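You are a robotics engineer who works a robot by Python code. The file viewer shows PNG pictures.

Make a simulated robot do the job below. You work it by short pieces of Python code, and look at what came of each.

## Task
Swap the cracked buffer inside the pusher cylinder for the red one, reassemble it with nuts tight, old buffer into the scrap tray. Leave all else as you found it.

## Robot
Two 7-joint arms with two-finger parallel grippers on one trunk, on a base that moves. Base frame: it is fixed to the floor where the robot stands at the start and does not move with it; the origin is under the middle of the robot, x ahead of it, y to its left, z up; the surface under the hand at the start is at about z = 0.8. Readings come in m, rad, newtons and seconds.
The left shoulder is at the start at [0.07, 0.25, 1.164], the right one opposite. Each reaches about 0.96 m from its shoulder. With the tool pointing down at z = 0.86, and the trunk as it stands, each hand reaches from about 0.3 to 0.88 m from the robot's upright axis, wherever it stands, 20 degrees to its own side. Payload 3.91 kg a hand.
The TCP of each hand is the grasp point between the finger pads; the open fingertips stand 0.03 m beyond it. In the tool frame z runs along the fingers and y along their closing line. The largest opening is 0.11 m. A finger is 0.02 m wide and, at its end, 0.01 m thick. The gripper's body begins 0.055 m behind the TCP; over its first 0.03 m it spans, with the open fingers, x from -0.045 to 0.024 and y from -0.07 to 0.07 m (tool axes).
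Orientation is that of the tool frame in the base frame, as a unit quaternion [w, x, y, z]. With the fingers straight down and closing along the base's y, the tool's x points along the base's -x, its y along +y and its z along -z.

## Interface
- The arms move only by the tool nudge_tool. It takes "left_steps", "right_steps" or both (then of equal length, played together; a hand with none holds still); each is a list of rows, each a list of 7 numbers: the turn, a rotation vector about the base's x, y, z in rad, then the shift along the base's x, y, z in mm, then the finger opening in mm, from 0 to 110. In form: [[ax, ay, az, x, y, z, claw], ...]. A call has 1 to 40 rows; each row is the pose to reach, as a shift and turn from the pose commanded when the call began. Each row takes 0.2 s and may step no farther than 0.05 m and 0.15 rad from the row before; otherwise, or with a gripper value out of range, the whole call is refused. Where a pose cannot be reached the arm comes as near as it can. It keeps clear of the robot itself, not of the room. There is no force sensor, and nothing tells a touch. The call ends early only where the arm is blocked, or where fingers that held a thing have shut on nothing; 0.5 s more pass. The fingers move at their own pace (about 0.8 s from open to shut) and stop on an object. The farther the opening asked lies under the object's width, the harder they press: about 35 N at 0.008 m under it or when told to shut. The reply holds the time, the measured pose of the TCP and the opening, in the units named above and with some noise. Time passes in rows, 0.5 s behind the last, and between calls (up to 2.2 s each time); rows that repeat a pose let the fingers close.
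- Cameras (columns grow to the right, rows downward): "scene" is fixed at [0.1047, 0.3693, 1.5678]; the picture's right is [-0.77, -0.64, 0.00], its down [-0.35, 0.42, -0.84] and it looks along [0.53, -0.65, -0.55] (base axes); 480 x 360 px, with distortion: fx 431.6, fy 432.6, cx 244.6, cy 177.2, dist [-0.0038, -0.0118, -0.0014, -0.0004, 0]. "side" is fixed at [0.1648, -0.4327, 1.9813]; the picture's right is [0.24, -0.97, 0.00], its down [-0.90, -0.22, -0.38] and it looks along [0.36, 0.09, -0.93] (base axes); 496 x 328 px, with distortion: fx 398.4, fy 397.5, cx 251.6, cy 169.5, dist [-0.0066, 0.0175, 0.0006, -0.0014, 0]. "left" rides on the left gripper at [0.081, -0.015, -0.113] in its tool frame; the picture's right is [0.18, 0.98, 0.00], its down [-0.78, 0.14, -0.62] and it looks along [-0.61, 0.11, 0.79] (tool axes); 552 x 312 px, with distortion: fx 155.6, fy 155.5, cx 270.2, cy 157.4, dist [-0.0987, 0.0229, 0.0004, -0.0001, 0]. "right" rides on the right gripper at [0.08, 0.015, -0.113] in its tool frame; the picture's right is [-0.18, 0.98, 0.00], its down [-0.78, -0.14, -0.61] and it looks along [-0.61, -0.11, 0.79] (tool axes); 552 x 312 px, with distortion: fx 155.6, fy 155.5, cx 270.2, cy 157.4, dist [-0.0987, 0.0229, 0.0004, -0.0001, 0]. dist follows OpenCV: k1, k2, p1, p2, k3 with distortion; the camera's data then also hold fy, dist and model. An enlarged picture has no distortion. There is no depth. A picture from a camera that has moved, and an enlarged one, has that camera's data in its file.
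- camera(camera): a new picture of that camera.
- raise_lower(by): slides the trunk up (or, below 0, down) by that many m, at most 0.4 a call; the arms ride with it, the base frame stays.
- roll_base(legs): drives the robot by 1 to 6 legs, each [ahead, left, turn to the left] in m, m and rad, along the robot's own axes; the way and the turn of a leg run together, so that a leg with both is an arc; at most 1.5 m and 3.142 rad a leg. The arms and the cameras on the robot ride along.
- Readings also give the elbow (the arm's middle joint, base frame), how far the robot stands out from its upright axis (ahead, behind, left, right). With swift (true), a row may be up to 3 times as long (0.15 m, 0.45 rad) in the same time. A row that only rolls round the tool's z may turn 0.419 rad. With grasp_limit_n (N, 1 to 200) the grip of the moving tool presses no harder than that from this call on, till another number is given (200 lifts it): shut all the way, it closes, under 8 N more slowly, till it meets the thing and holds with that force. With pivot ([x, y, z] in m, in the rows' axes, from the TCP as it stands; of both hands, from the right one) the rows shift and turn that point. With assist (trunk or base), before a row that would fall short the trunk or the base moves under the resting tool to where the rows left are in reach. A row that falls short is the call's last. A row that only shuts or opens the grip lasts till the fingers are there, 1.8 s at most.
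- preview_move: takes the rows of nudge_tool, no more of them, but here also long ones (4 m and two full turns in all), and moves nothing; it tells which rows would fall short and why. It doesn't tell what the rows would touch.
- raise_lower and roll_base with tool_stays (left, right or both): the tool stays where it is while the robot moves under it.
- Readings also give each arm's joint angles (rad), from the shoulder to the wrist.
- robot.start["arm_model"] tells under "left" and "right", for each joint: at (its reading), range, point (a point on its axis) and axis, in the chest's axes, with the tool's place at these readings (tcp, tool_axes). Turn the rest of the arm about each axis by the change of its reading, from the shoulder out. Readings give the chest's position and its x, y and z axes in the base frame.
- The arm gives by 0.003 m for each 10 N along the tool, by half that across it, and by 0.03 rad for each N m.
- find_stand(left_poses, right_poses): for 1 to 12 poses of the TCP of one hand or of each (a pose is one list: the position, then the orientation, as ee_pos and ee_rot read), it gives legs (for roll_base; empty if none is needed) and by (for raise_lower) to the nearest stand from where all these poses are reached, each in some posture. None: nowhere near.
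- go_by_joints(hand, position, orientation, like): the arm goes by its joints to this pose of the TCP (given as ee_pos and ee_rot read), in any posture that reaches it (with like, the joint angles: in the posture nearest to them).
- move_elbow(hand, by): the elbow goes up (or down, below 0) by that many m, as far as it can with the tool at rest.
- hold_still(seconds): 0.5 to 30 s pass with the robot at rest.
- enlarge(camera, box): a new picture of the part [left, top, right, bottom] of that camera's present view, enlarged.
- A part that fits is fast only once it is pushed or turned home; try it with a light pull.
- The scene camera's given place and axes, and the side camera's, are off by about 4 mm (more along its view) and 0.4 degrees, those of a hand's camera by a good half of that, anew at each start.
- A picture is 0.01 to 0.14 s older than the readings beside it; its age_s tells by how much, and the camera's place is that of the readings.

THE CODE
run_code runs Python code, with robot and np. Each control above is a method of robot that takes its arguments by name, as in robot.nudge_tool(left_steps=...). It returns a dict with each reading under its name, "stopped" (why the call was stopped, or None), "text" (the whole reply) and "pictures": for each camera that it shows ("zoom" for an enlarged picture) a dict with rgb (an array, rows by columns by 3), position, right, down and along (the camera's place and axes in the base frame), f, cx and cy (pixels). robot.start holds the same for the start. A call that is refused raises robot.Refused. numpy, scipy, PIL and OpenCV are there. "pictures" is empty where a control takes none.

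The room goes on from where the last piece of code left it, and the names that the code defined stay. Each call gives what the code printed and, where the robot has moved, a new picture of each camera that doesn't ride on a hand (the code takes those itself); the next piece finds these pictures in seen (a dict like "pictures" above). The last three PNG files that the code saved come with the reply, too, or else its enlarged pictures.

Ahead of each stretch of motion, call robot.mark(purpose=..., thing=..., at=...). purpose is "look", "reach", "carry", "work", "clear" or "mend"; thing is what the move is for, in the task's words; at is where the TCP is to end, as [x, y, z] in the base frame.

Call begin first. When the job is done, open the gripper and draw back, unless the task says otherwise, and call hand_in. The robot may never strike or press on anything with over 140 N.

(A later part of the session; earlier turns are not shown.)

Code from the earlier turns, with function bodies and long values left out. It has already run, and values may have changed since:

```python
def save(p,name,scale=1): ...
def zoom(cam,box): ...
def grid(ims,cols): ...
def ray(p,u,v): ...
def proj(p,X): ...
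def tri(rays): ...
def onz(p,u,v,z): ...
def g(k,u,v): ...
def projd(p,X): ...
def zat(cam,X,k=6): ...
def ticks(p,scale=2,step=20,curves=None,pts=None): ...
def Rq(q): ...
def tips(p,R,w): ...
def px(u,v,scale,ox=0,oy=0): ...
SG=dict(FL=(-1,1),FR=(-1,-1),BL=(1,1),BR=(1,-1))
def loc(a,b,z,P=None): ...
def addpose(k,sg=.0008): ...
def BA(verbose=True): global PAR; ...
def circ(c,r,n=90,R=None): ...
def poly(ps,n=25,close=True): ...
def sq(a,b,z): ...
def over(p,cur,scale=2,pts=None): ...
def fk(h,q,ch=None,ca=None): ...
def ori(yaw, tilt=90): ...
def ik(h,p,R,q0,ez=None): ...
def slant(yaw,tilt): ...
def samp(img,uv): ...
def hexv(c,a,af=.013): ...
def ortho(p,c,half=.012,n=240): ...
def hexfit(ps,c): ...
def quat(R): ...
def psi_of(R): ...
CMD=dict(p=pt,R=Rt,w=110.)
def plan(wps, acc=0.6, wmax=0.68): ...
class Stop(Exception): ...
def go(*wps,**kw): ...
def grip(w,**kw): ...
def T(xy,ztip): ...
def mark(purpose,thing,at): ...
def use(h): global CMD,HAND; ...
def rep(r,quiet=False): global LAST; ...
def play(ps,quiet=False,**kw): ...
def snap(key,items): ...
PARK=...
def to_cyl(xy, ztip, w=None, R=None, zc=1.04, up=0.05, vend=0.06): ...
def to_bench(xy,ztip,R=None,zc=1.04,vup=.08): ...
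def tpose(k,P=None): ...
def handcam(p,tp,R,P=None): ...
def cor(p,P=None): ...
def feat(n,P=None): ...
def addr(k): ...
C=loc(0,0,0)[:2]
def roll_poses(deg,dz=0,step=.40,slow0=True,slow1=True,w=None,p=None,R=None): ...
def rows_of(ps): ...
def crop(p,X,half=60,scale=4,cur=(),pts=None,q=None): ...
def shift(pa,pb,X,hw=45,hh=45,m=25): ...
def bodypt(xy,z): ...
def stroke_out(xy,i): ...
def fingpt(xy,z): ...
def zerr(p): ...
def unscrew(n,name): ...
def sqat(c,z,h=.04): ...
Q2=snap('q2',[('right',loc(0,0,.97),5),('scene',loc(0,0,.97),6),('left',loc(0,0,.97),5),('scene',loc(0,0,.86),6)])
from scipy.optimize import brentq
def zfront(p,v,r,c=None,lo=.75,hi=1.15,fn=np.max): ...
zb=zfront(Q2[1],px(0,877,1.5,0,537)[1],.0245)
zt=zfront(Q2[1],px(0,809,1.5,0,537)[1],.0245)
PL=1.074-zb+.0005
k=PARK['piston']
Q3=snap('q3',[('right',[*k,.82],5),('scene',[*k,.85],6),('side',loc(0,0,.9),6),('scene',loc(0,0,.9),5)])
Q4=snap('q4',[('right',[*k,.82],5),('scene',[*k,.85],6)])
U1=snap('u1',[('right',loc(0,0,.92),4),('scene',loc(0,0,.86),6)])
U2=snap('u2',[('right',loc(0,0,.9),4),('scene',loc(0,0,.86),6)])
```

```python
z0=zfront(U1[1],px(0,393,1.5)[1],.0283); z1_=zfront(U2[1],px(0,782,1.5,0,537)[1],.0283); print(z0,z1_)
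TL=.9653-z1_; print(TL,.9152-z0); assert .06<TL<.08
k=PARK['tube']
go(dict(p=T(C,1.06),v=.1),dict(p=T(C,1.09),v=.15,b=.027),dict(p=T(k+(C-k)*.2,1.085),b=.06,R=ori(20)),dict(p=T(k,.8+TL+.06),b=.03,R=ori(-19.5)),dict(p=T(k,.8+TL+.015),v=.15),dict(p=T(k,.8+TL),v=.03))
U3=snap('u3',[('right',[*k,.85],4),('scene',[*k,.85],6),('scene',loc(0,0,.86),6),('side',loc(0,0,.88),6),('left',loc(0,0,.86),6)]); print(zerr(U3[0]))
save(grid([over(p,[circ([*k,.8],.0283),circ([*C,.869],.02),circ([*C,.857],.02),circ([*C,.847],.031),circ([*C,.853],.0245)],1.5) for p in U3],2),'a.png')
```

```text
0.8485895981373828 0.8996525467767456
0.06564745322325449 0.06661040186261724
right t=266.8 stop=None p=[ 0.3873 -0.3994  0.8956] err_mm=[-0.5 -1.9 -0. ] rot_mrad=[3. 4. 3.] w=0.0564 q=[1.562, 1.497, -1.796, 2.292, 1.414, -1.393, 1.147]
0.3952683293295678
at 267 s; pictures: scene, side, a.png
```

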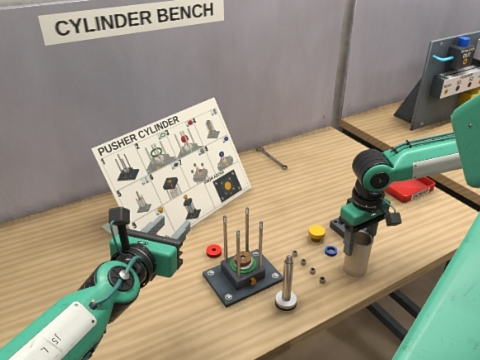

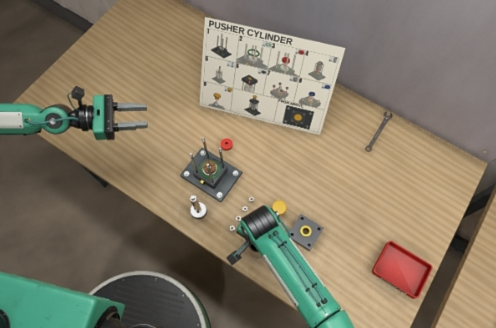

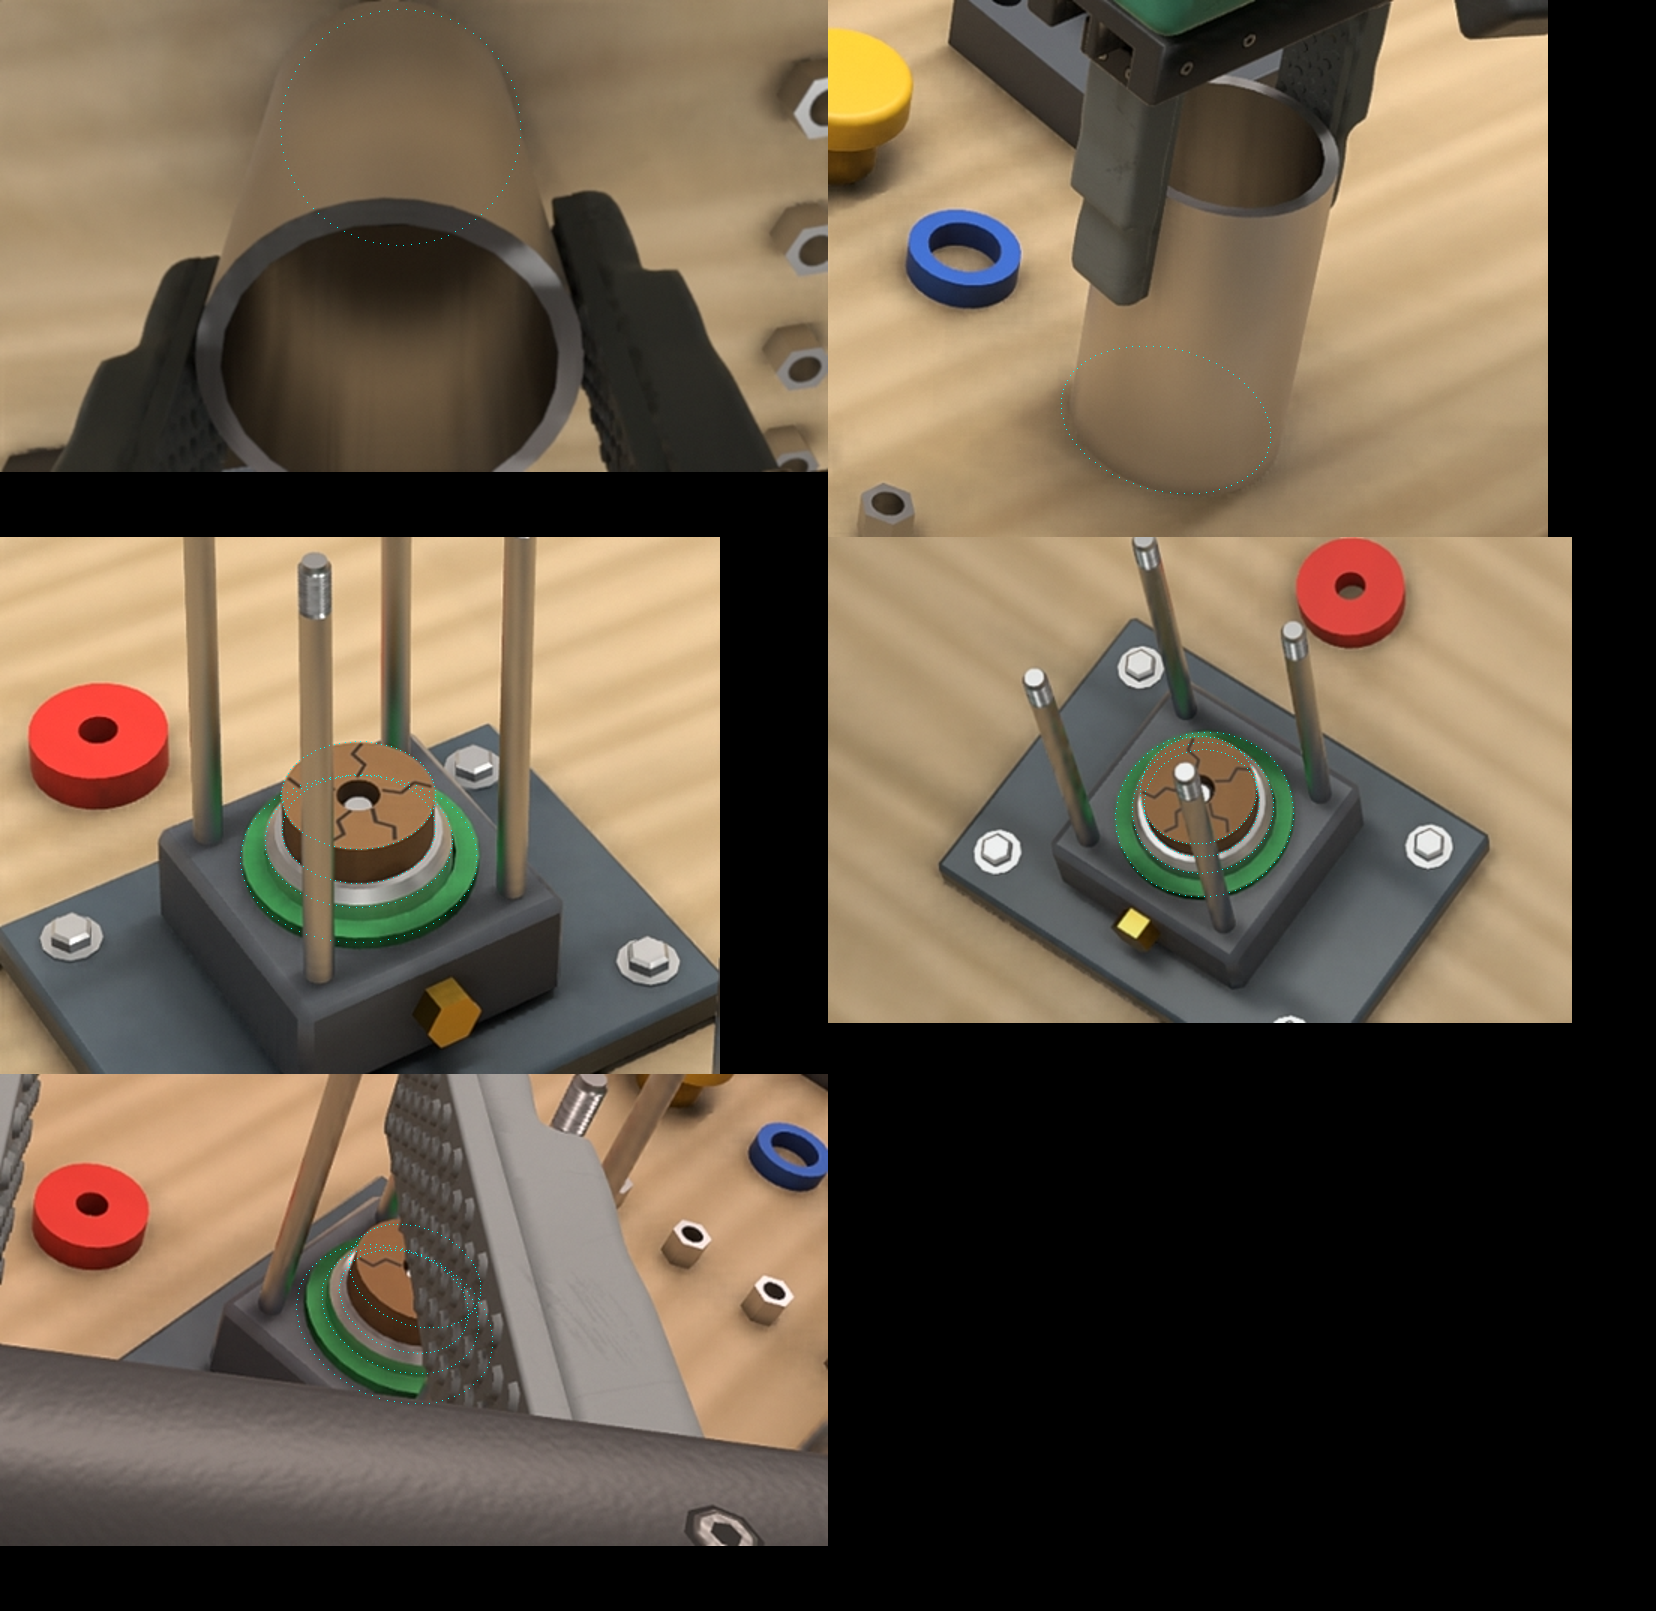

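```python
mark('clear','cylinder tube',T(k,.92)); grip(76)
YD=np.degrees(PAR['yaw'])+135
def bufpose(xy,zbot,yaw,tilt=30,ahead=.0025,lift=.0015):
    R=slant(yaw,tilt); d=np.array([np.cos(np.radians(yaw)),np.sin(np.radians(yaw)),0])
    return np.array([xy[0],xy[1],zbot+lift])+d*ahead-R@np.array([-.01,0,.03]),R,d
pB,RB,dB=bufpose(C,.857,YD); preB=pB-dB*.07+[0,0,.02]; print(pB,preB)
mark('reach','cracked buffer',pB)
ps=plan([dict(p=T(k,.915),v=.12),dict(p=T(k,.96),b=.035),dict(p=preB+[-.02,-.04,.06],R=RB,w=50,b=.04),dict(p=preB,v=.12)])
t=robot.preview_move(right_steps=rows_of(ps+[(pB,RB,50),(pB+[0,0,.15],RB,50)]))['text']; print(t)
if t.startswith('every'):
    play(ps); print(LAST['right_elbow'])
    V1=snap('v1',[('right',loc(0,0,.87),3),('scene',loc(0,-.03,.88),4),('side',loc(0,-.03,.88),4),('scene',[*k,.85],6)])
    save(grid([over(p,[circ([*k,.8],.0283),circ([*k,.902],.0283),circ([*C,.869],.02)],1.5,pts=tips(CMD['p'],RB,.052)) for p in V1],2),'a.png')
```

```text
right t=268.4 stop=None p=[ 0.3881 -0.3981  0.8952] err_mm=[ 0.3 -0.6 -0.4] rot_mrad=[5. 3. 3.] w=0.0756 q=[1.56, 1.496, -1.796, 2.29, 1.414, -1.391, 1.148]
[ 0.5873 -0.2168  0.8822] [ 0.6174 -0.28    0.9022]
every row is in reach
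right t=272.2 stop=None p=[ 0.6176 -0.2793  0.9002] err_mm=[ 0.2  0.7 -2. ] rot_mrad=[ 2. -1. -1.] w=0.0496 q=[1.347, 0.846, -1.628, 1.197, 2.557, -1.506, 1.299]
[0.3463, -0.5378, 1.0951]
at 272 s; pictures: scene, side, a.png
```

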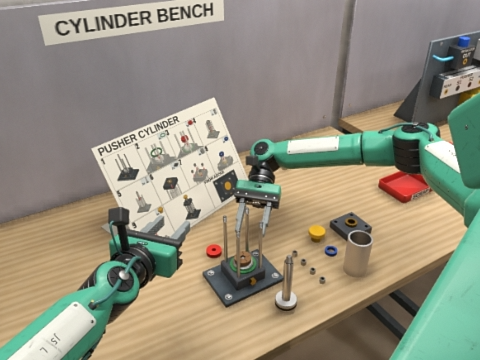

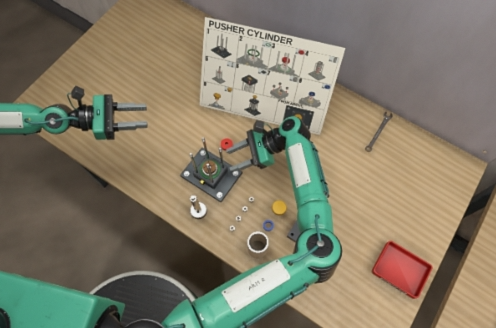

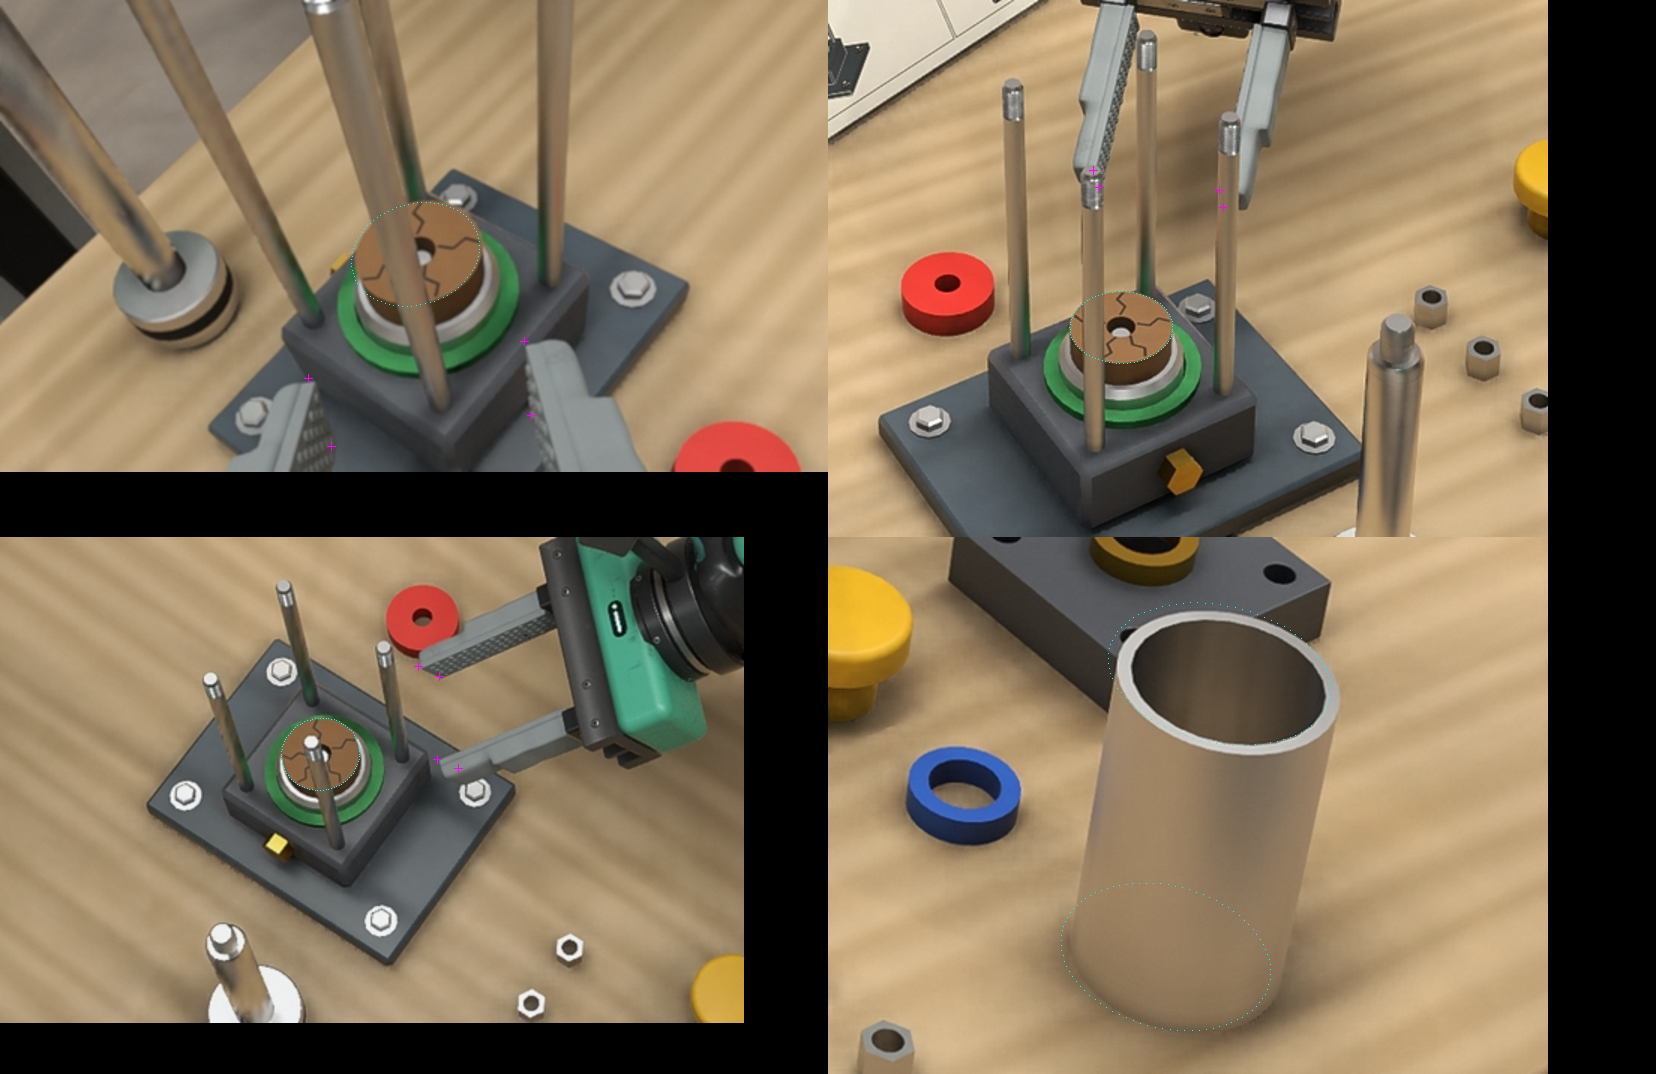

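```python
pB2=pB+[0,0,.001]
go(dict(p=pB2-dB*.025+[0,0,.004],w=46.5,v=.07,b=.01),dict(p=pB2,v=.035))
V2=snap('v2',[('right',loc(0,0,.87),4),('scene',loc(0,0,.88),6),('side',loc(0,0,.88),6),('left',loc(0,0,.88),5)])
save(grid([over(p,[circ([*C,.869],.02)],1.5,pts=tips(pB,RB,.0485)) for p in V2],2),'a.png')
```

```text
right t=274.1 stop=None p=[ 0.5874 -0.2173  0.8833] err_mm=[ 0.1 -0.5  0.1] rot_mrad=[ 2. -1. -1.] w=0.0467 q=[1.302, 0.843, -1.616, 1.375, 2.524, -1.339, 1.379]
at 274 s; pictures: scene, side, a.png
```

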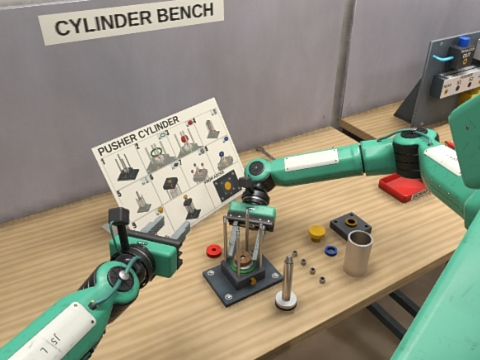

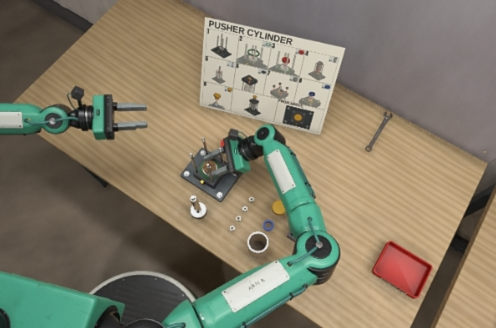

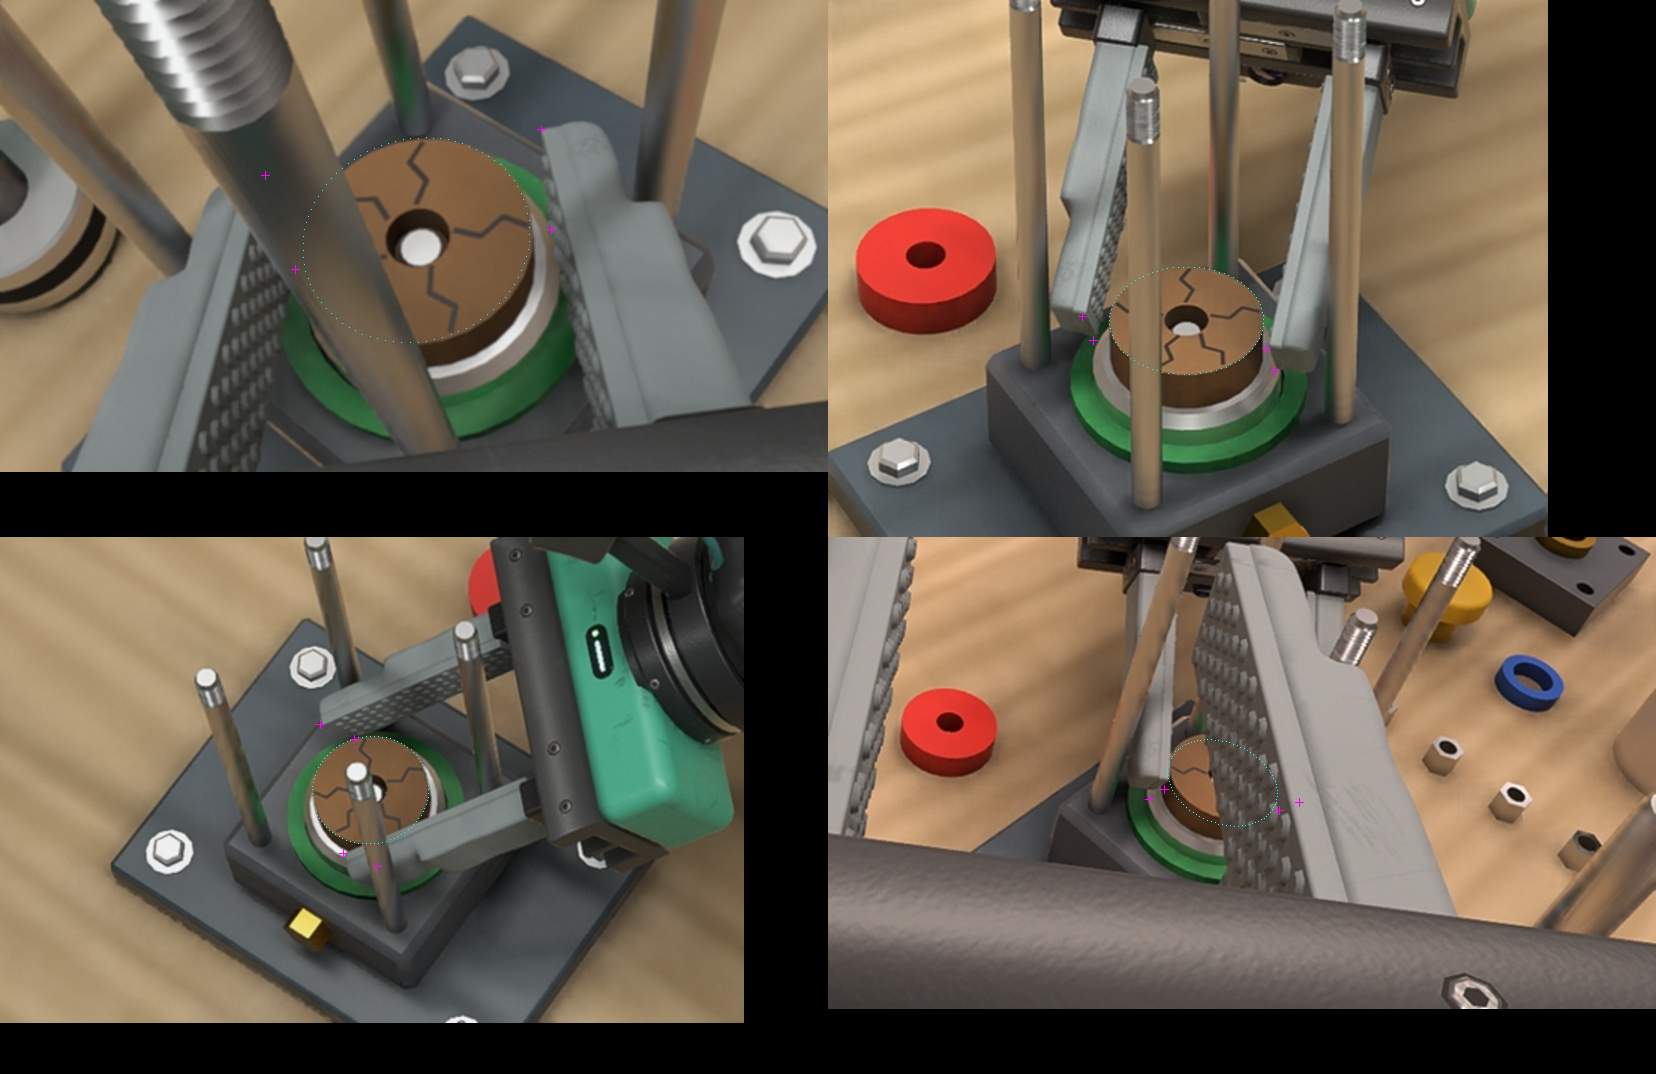

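```python
grip(0)
tc=[tri([ray(cor(dict(zoom('side',[355,235,455,302]),cam='side')),*px(u,v,1.4,0,501.2)),ray(cor(dict(zoom('scene',[365,155,445,215]),cam='scene')),*px(u2,v2,1.4,694.4,501.2))]) for (u,v),(u2,v2) in [((240,541),(815,706)),((533,715),(1057,608)),((430,927),(1283,735)),((135,750),(1020,846))]]
print(tc); TRAY=np.mean([t[0] for t in tc],0); print(TRAY)
mark('carry','cracked buffer',[TRAY[0],TRAY[1],.835])
go(dict(p=pB2+[0,0,.02],v=.025))
V3=snap('v3',[('right',loc(0,0,.88),4),('scene',loc(0,0,.88),6),('side',loc(0,0,.88),6)])
q0=np.array(LAST['right_joint angles'])
for yaw,tilt in [(40,55),(55,60),(70,65),(30,50),(70,75)]:
    p,R,d=bufpose(TRAY,.807,yaw,tilt)
    for ez in (1.15,1.08): print(yaw,tilt,*ik('right',p,R,q0,ez))
    print(robot.preview_move(right_steps=rows_of([(pB+[0,0,.15],RB,0),(p+[0,0,.1],R,0),(p,R,0)]))['text'])
save(grid([over(p,[circ([*C,.889],.02)],1.5) for p in V3],2),'a.png')
```

```text
right t=274.9 stop=None p=[ 0.5878 -0.2172  0.8832] err_mm=[ 0.5 -0.4  0. ] rot_mrad=[ 3. -0. -4.] w=0.0381 q=[1.302, 0.841, -1.614, 1.372, 2.524, -1.34, 1.379]
[(array([ 0.495 , -0.768 ,  0.8309]), [np.float64(0.001105135899979795), np.float64(0.0011051358999799598)]), (array([ 0.4524, -0.8974,  0.8286]), [np.float64(0.002154432792326536), np.float64(0.002154432792326526)]), (array([ 0.3543, -0.8626,  0.829 ]), [np.float64(0.0007377980508906194), np.float64(0.0007377980508906331)]), (array([ 0.3995, -0.7362,  0.8261]), [np.float64(0.003599163716776715), np.float64(0.0035991637167766878)])]
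[ 0.4253 -0.816   0.8286]
right t=276.4 stop=None p=[ 0.5862 -0.2167  0.9027] err_mm=[-1.1  0.1 -0.5] rot_mrad=[ 3. -0. -4.] w=0.0381 q=[1.339, 0.855, -1.627, 1.398, 2.539, -1.342, 1.403]
40 55 [ 1.208   1.5275 -1.7972  0.8679  2.6441 -1.1384  1.3961] 3.382110566829688e-05 [ 0.1028 -0.6475  1.148 ]
40 55 [-0.1478  1.3744 -0.0064  0.8673  2.1541 -1.2793  1.559 ] 0.00039019751227664656 [ 0.0783 -0.641   1.0849]
every row is in reach
55 60 [ 1.3936  1.4376 -1.9973  0.7457  2.5599 -1.2981  1.2138] 9.203290075532209e-05 [ 0.1386 -0.6427  1.1445]
55 60 [ 0.3658  1.379  -0.5278  0.745   2.0866 -1.4307  1.3397] 0.00029492887748449237 [ 0.117  -0.6394  1.0909]
every row is in reach
70 65 [ 1.4574  1.3742 -2.0714  0.6886  2.4559 -1.3856  1.026 ] 0.00011149782553965743 [ 0.1637 -0.6375  1.1449]
70 65 [ 0.6301  1.3446 -0.7551  0.6882  1.9433 -1.5355  1.135 ] 0.0001664020334226279 [ 0.1425 -0.6354  1.0905]
every row is in reach
30 50 [ 1.2044  1.5862 -1.8408  0.9604  2.7929 -0.9947  1.4471] 5.095282230693776e-05 [ 0.0804 -0.6489  1.1555]
30 50 [ 1.9731  1.6009 -2.5656  0.9621  2.7359 -1.0018  1.4733] 0.0010243129262210715 [ 0.0756 -0.6488  1.1494]
every row is in reach
70 75 [ 1.3904  1.4515 -1.8392  0.8918  2.1101 -1.2907  1.2299] 2.4004504493024825e-05 [ 0.1347 -0.6435  1.148 ]
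70 75 [ 0.373   1.3715 -0.4561  0.8915  1.7285 -1.4633  1.2935] 0.0002664785410433357 [ 0.1187 -0.639   1.09  ]
every row is in reach
at 276 s; pictures: scene, side, a.png
```

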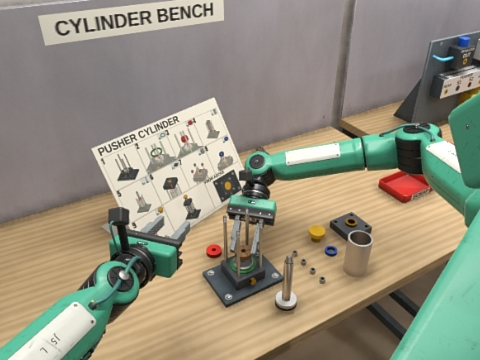

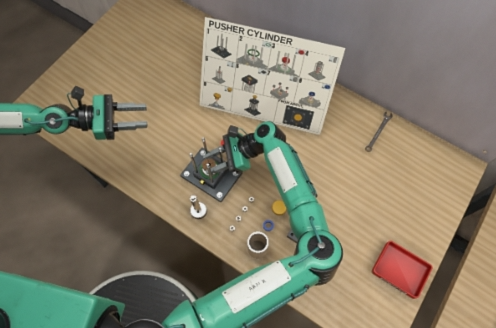

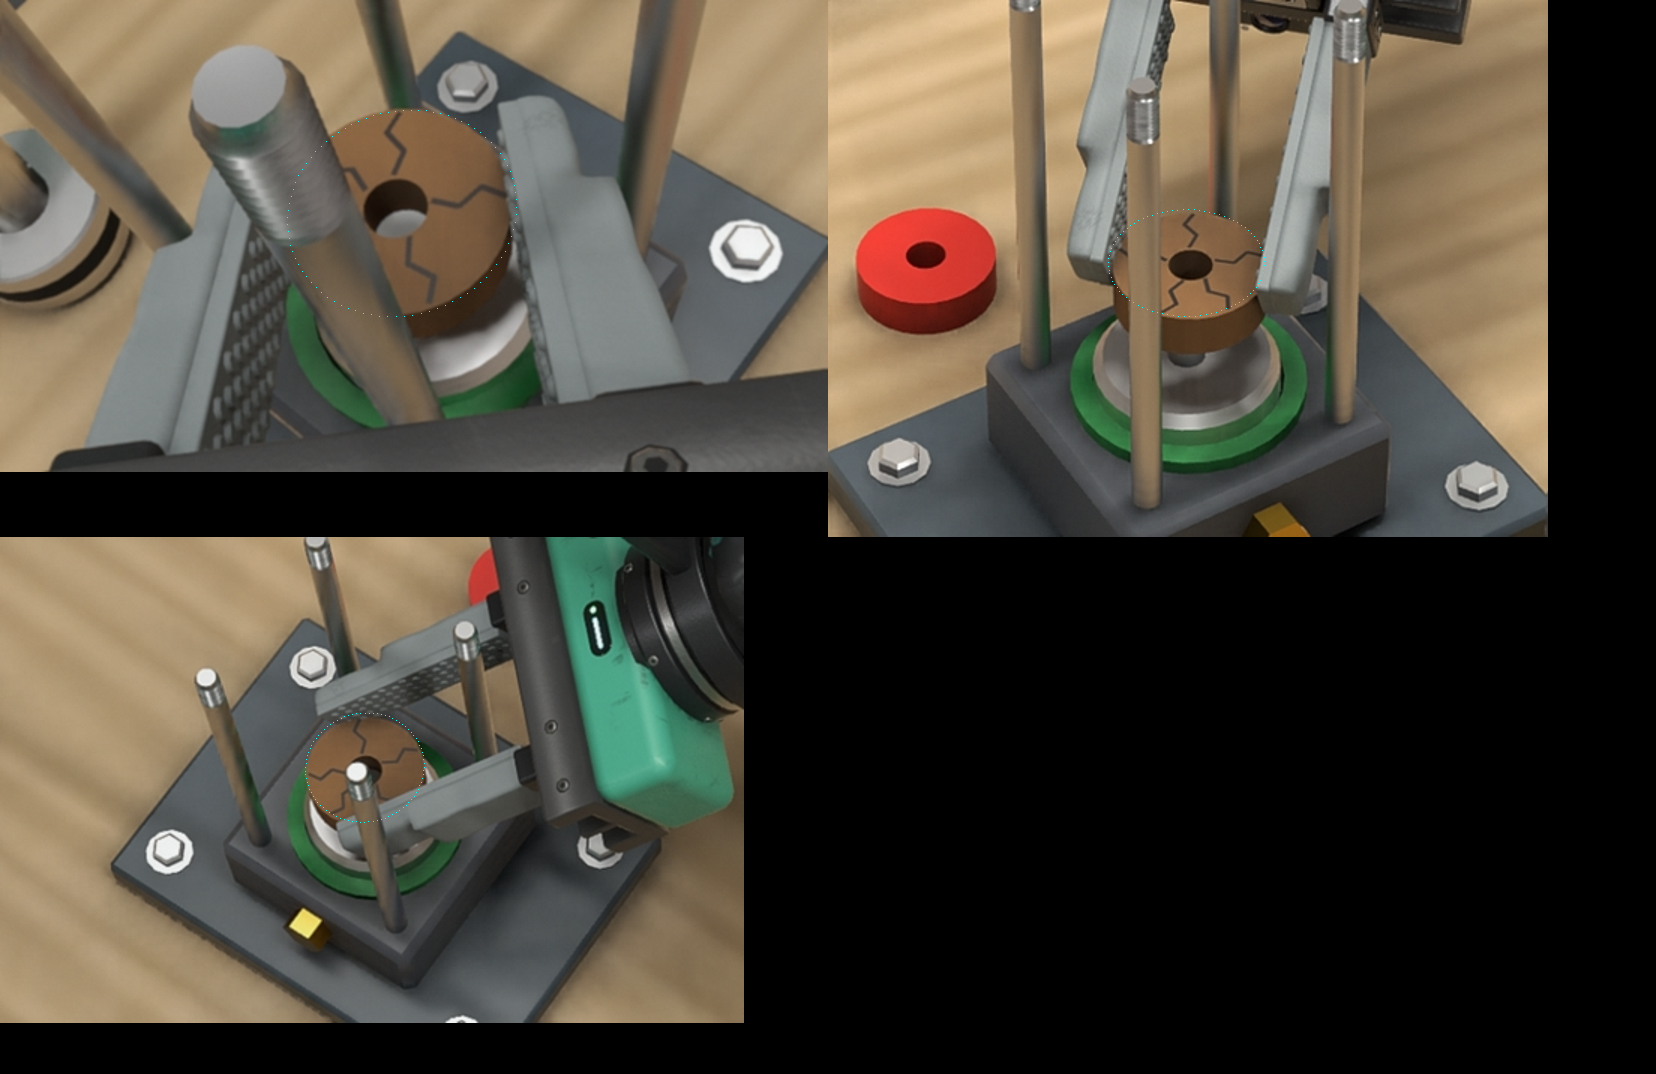

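```python
pT,RT,dT=bufpose(TRAY[:2]+[.004,.012],.8145,58,60); top=pB+[0,0,.14]
ps=plan([dict(p=top,v=.09),dict(p=top+[0,0,.03],v=.15,b=.028),dict(p=(top+pT)/2+[0,0,.09],R=slant(88,48),b=.1),dict(p=pT+[0,0,.1],R=RT,b=.05),dict(p=pT+[0,0,.025],v=.15),dict(p=pT,v=.04)])
print(len(ps)); t=robot.preview_move(right_steps=rows_of(ps))['text']; print(t)
if t.startswith('every'):
    play(ps); print(LAST['right_elbow'])
    V4=snap('v4',[('right',pT-[0,0,.02],3),('scene',pT,6),('side',pT,5),('scene',loc(0,0,.86),6)])
    save(grid([over(p,[],1.5) for p in V4],2),'a.png')
```

```text
28
every row is in reach
right t=282.3 stop=None p=[ 0.428  -0.8093  0.8454] err_mm=[ 0.7 -2.  -1.6] rot_mrad=[ 2. -5. -2.] w=0.0381 q=[1.358, 1.482, -1.859, 0.833, 2.449, -1.318, 1.244]
[0.1181, -0.646, 1.1427]
at 282 s; pictures: scene, side, a.png
```

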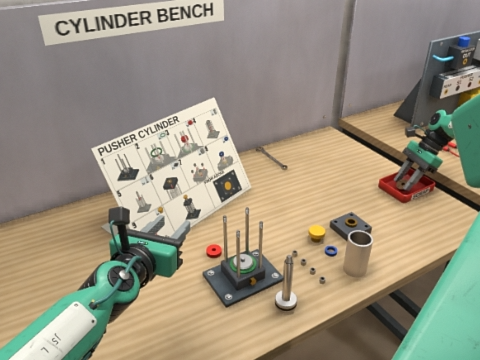

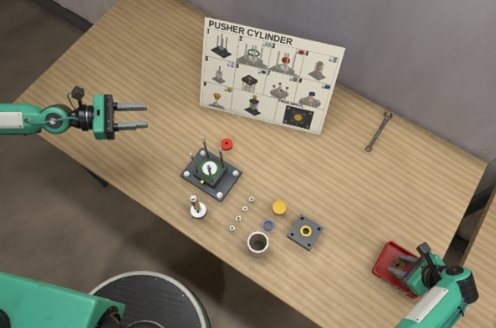

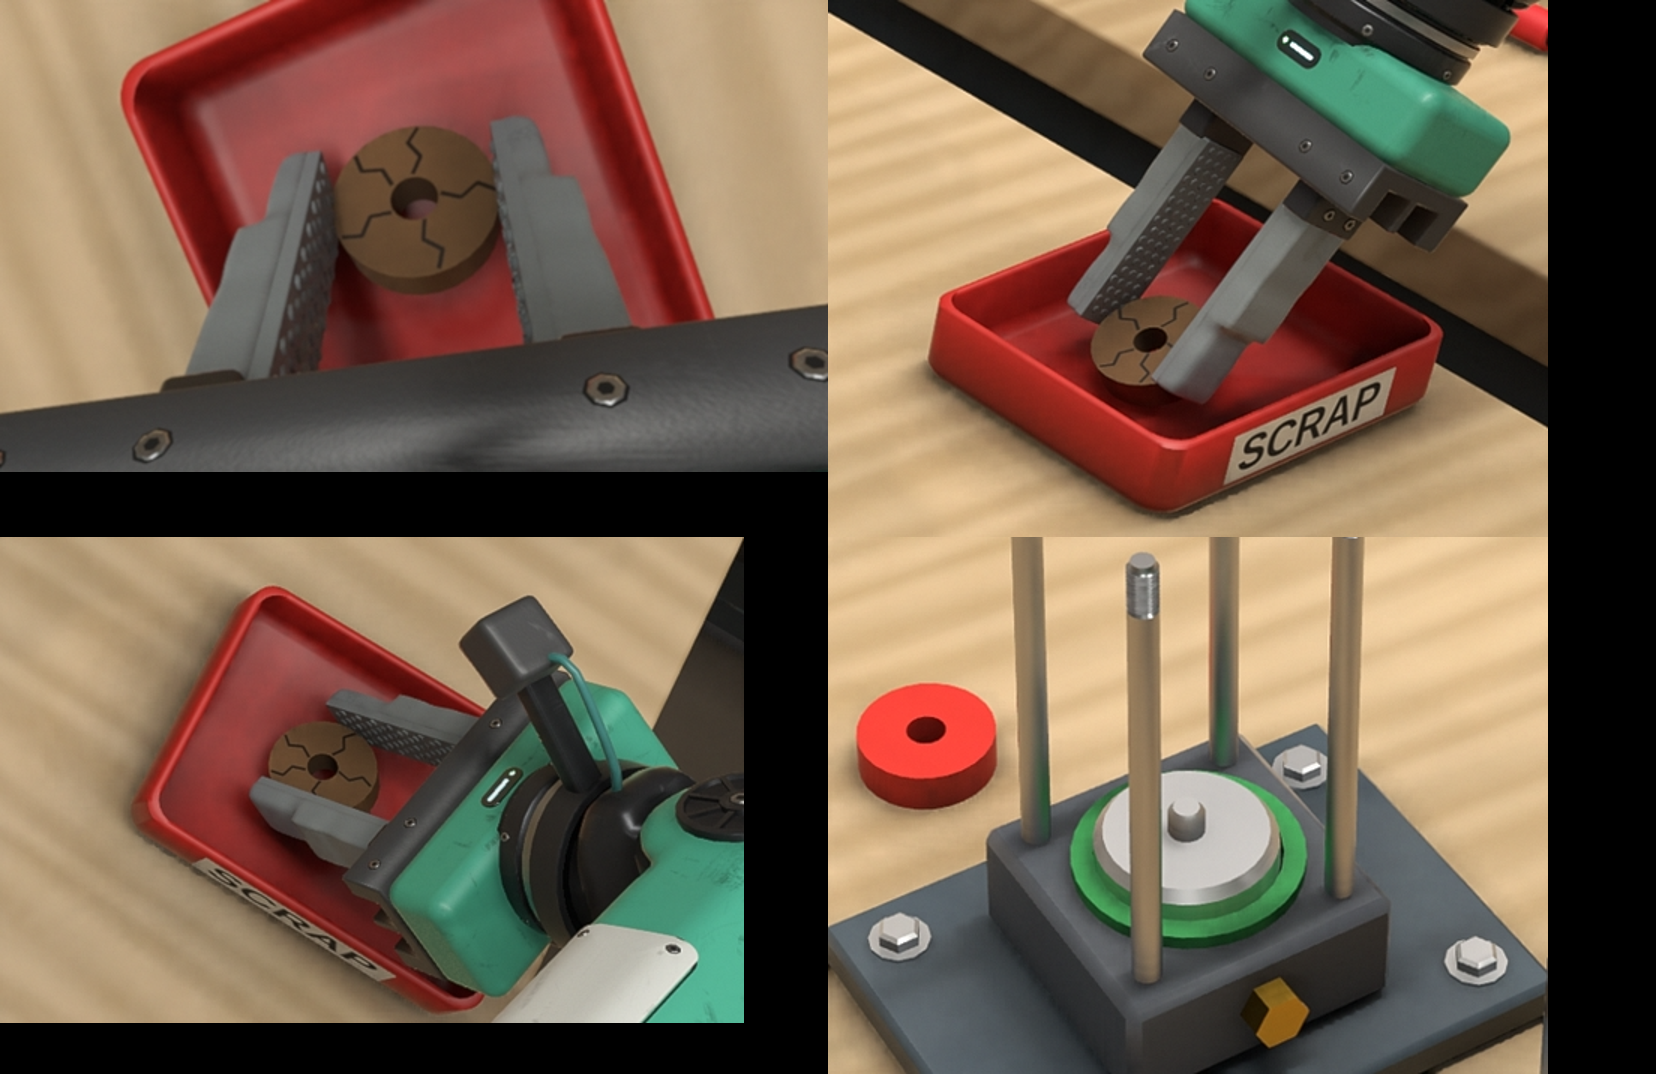

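```python
mark('clear','cracked buffer',pT+[0,0,.08]); grip(54)
red=feat('red'); pR,RR,dR=bufpose(red,.8005,97); preR=pR-dR*.03+[0,0,.025]
mark('reach','red buffer',pR)
ps=plan([dict(p=pT+[0,0,.04],v=.12),dict(p=pT+[0,0,.1],b=.055),dict(p=preR+[-.015,-.11,.07],R=RR,b=.07),dict(p=preR,v=.15)])
t=robot.preview_move(right_steps=rows_of(ps+[(pR,RR,54)]))['text']; print(t)
if t.startswith('every'):
    play(ps); print(LAST['right_elbow'])
    V5=snap('v5',[('right',red,3),('scene',red+[0,-.02,.02],5),('side',red+[0,-.04,.02],4),('side',TRAY,5)])
    save(grid([over(p,[circ(red,.02)],1.5,pts=tips(preR,RR,.056)) for p in V5],2),'a.png')
```

```text
right t=282.8 stop=None p=[ 0.4283 -0.8098  0.8458] err_mm=[ 1.  -2.5 -1.2] rot_mrad=[ 3. -3.  0.] w=0.0539 q=[1.358, 1.478, -1.857, 0.827, 2.45, -1.321, 1.244]
every row is in reach
right t=287.3 stop=None p=[ 0.6977 -0.2688  0.8499] err_mm=[-1.1 -0.9 -0.8] rot_mrad=[-1. -0.  0.] w=0.0539 q=[1.203, 0.723, -1.457, 0.965, 2.499, -1.33, 1.396]
[0.3613, -0.5008, 1.0497]
at 287 s; pictures: scene, side, a.png
```

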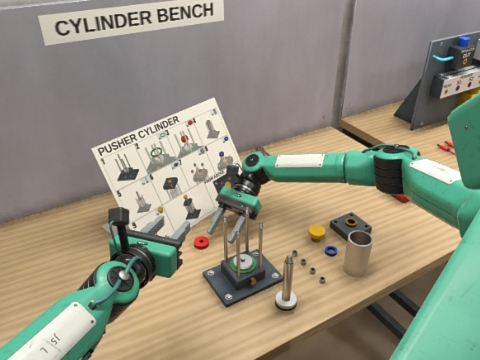

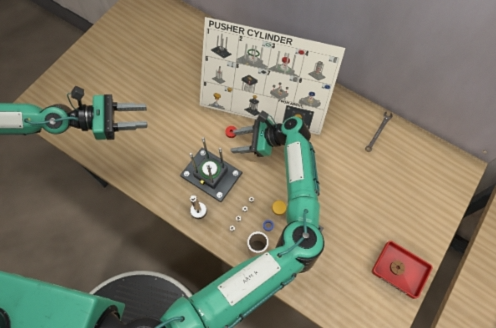

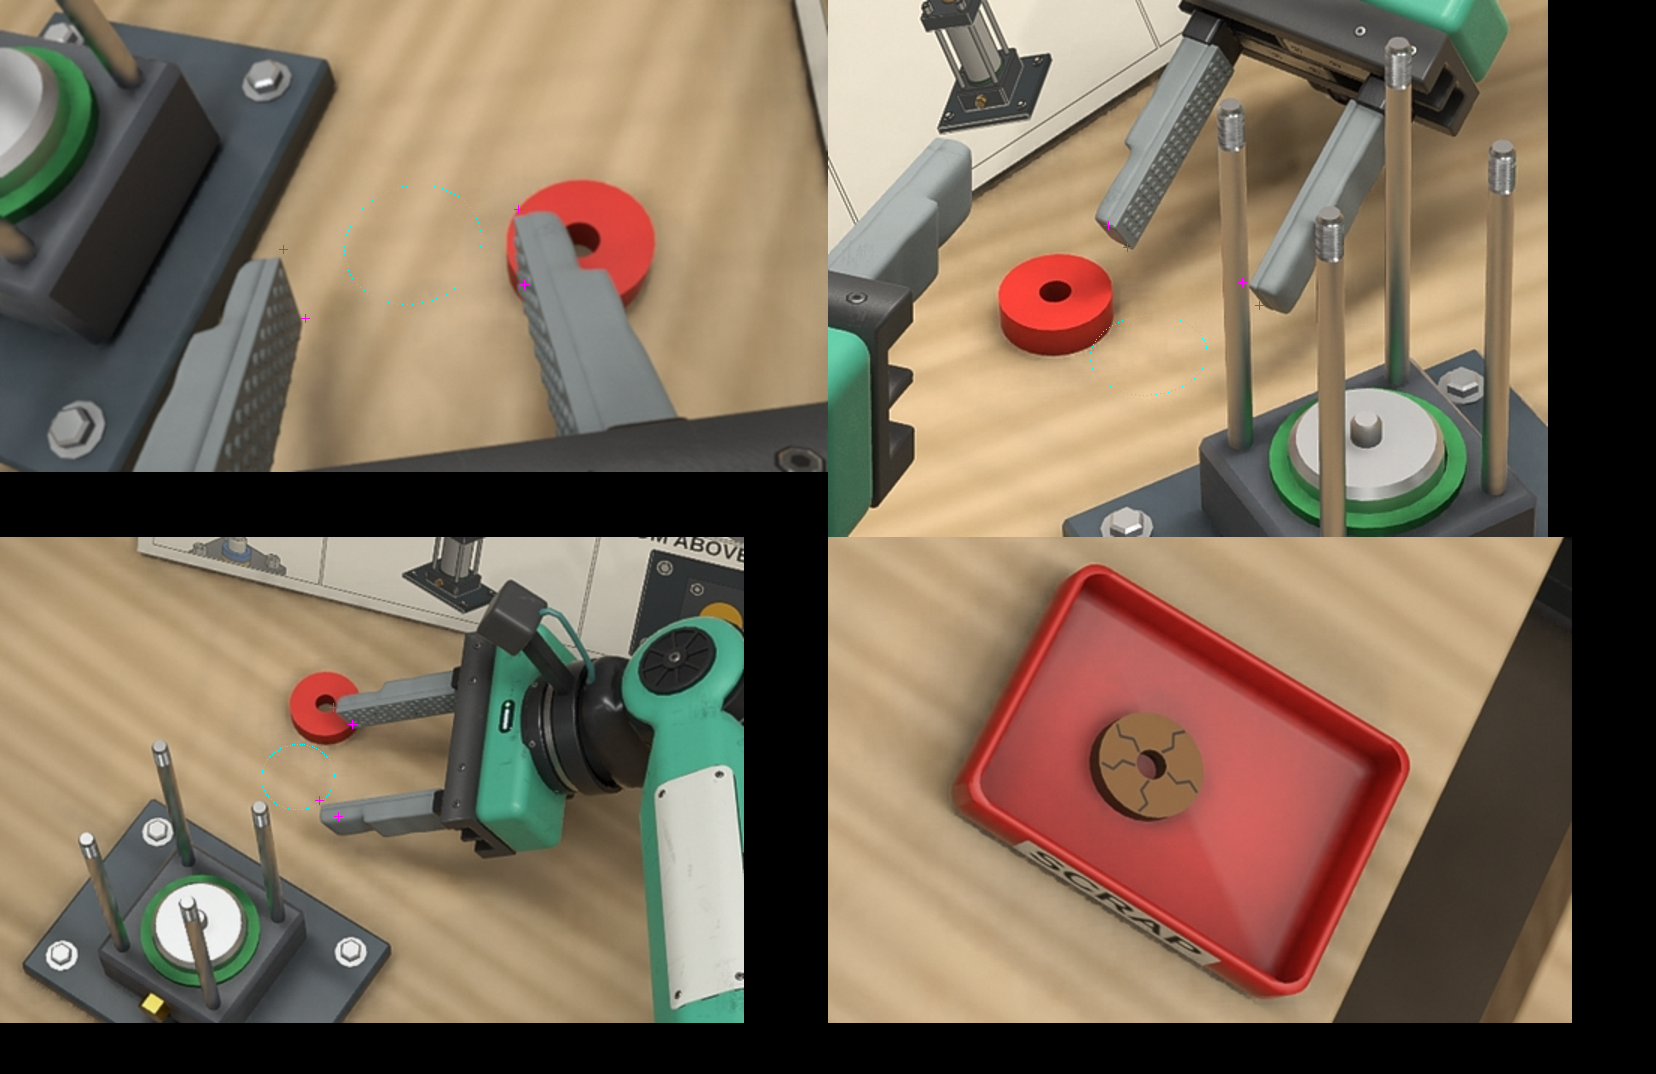

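```python
red2,e=tri([ray(cor(V5[1]),*px(1055,291,1.5,828)),ray(cor(V5[2]),*px(325.5,703,1.5,0,537))]); print(red2,e,onz(cor(V5[1]),*px(1055,291,1.5,828),.812))
W1=snap('v5',[('right',red2,4),('scene',red2,6),('left',red2,5),('scene',[.45,-.38,.82],3)])
cur_=[circ(red2,.02),circ([*PARK['knob'],.8],.014),circ([*PARK['ring'],.809],.016),sqat(PARK['cap'],.82),circ([*PARK['piston'],.8],.0245),circ([*PARK['tube'],.9],.028)]+[circ([*PARK[n],.812],.007,20) for n in SG]
save(grid([over(p,cur_,1.5) for p in W1],2),'a.png')
```

```text
[ 0.7406 -0.223   0.8118] [np.float64(3.916050772416668e-05), np.float64(3.9160507724085774e-05)] [ 0.7404 -0.2228  0.812 ]
at 287 s; pictures: a.png
```

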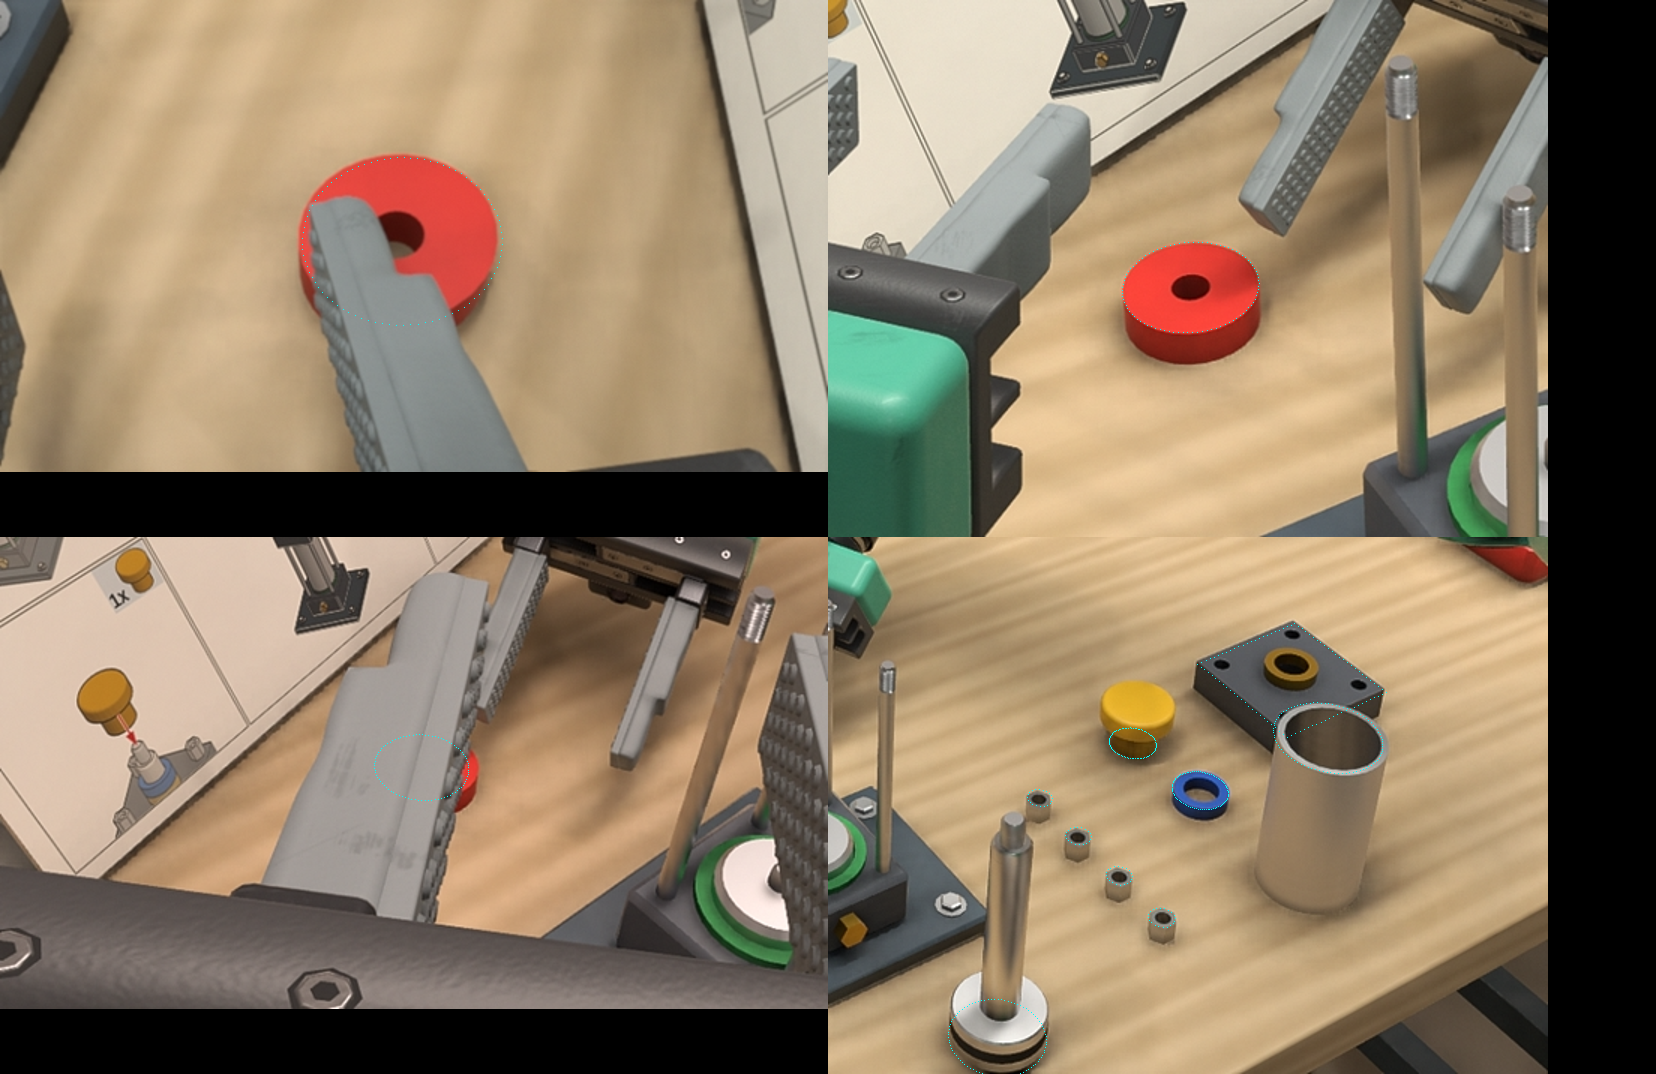

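```python
pR,RR,dR=bufpose(red2,.8008,75); mark('reach','red buffer',pR)
ps=plan([dict(p=pR-dR*.015+[0,0,.022],R=RR,v=.1,b=.01),dict(p=pR,v=.04)])
t=robot.preview_move(right_steps=rows_of(ps))['text']; print(t)
if t.startswith('every'):
    play(ps); print(LAST['right_elbow'])
    V6=snap('v6',[('right',red2,4),('scene',red2,6),('side',red2+[0,-.02,.02],5)])
    save(grid([over(p,[circ(red2,.02)],1.5,pts=tips(pR,RR,.056)) for p in V6],2),'a.png')
```

```text
every row is in reach
right t=289.0 stop=None p=[ 0.7364 -0.2389  0.834 ] err_mm=[0.5 2.  8. ] rot_mrad=[ 12. -20.  -2.] w=0.0539 q=[1.103, 0.738, -1.356, 1.1, 2.433, -0.904, 1.628]
[0.35, -0.505, 1.0228]
at 289 s; pictures: scene, side, a.png
```

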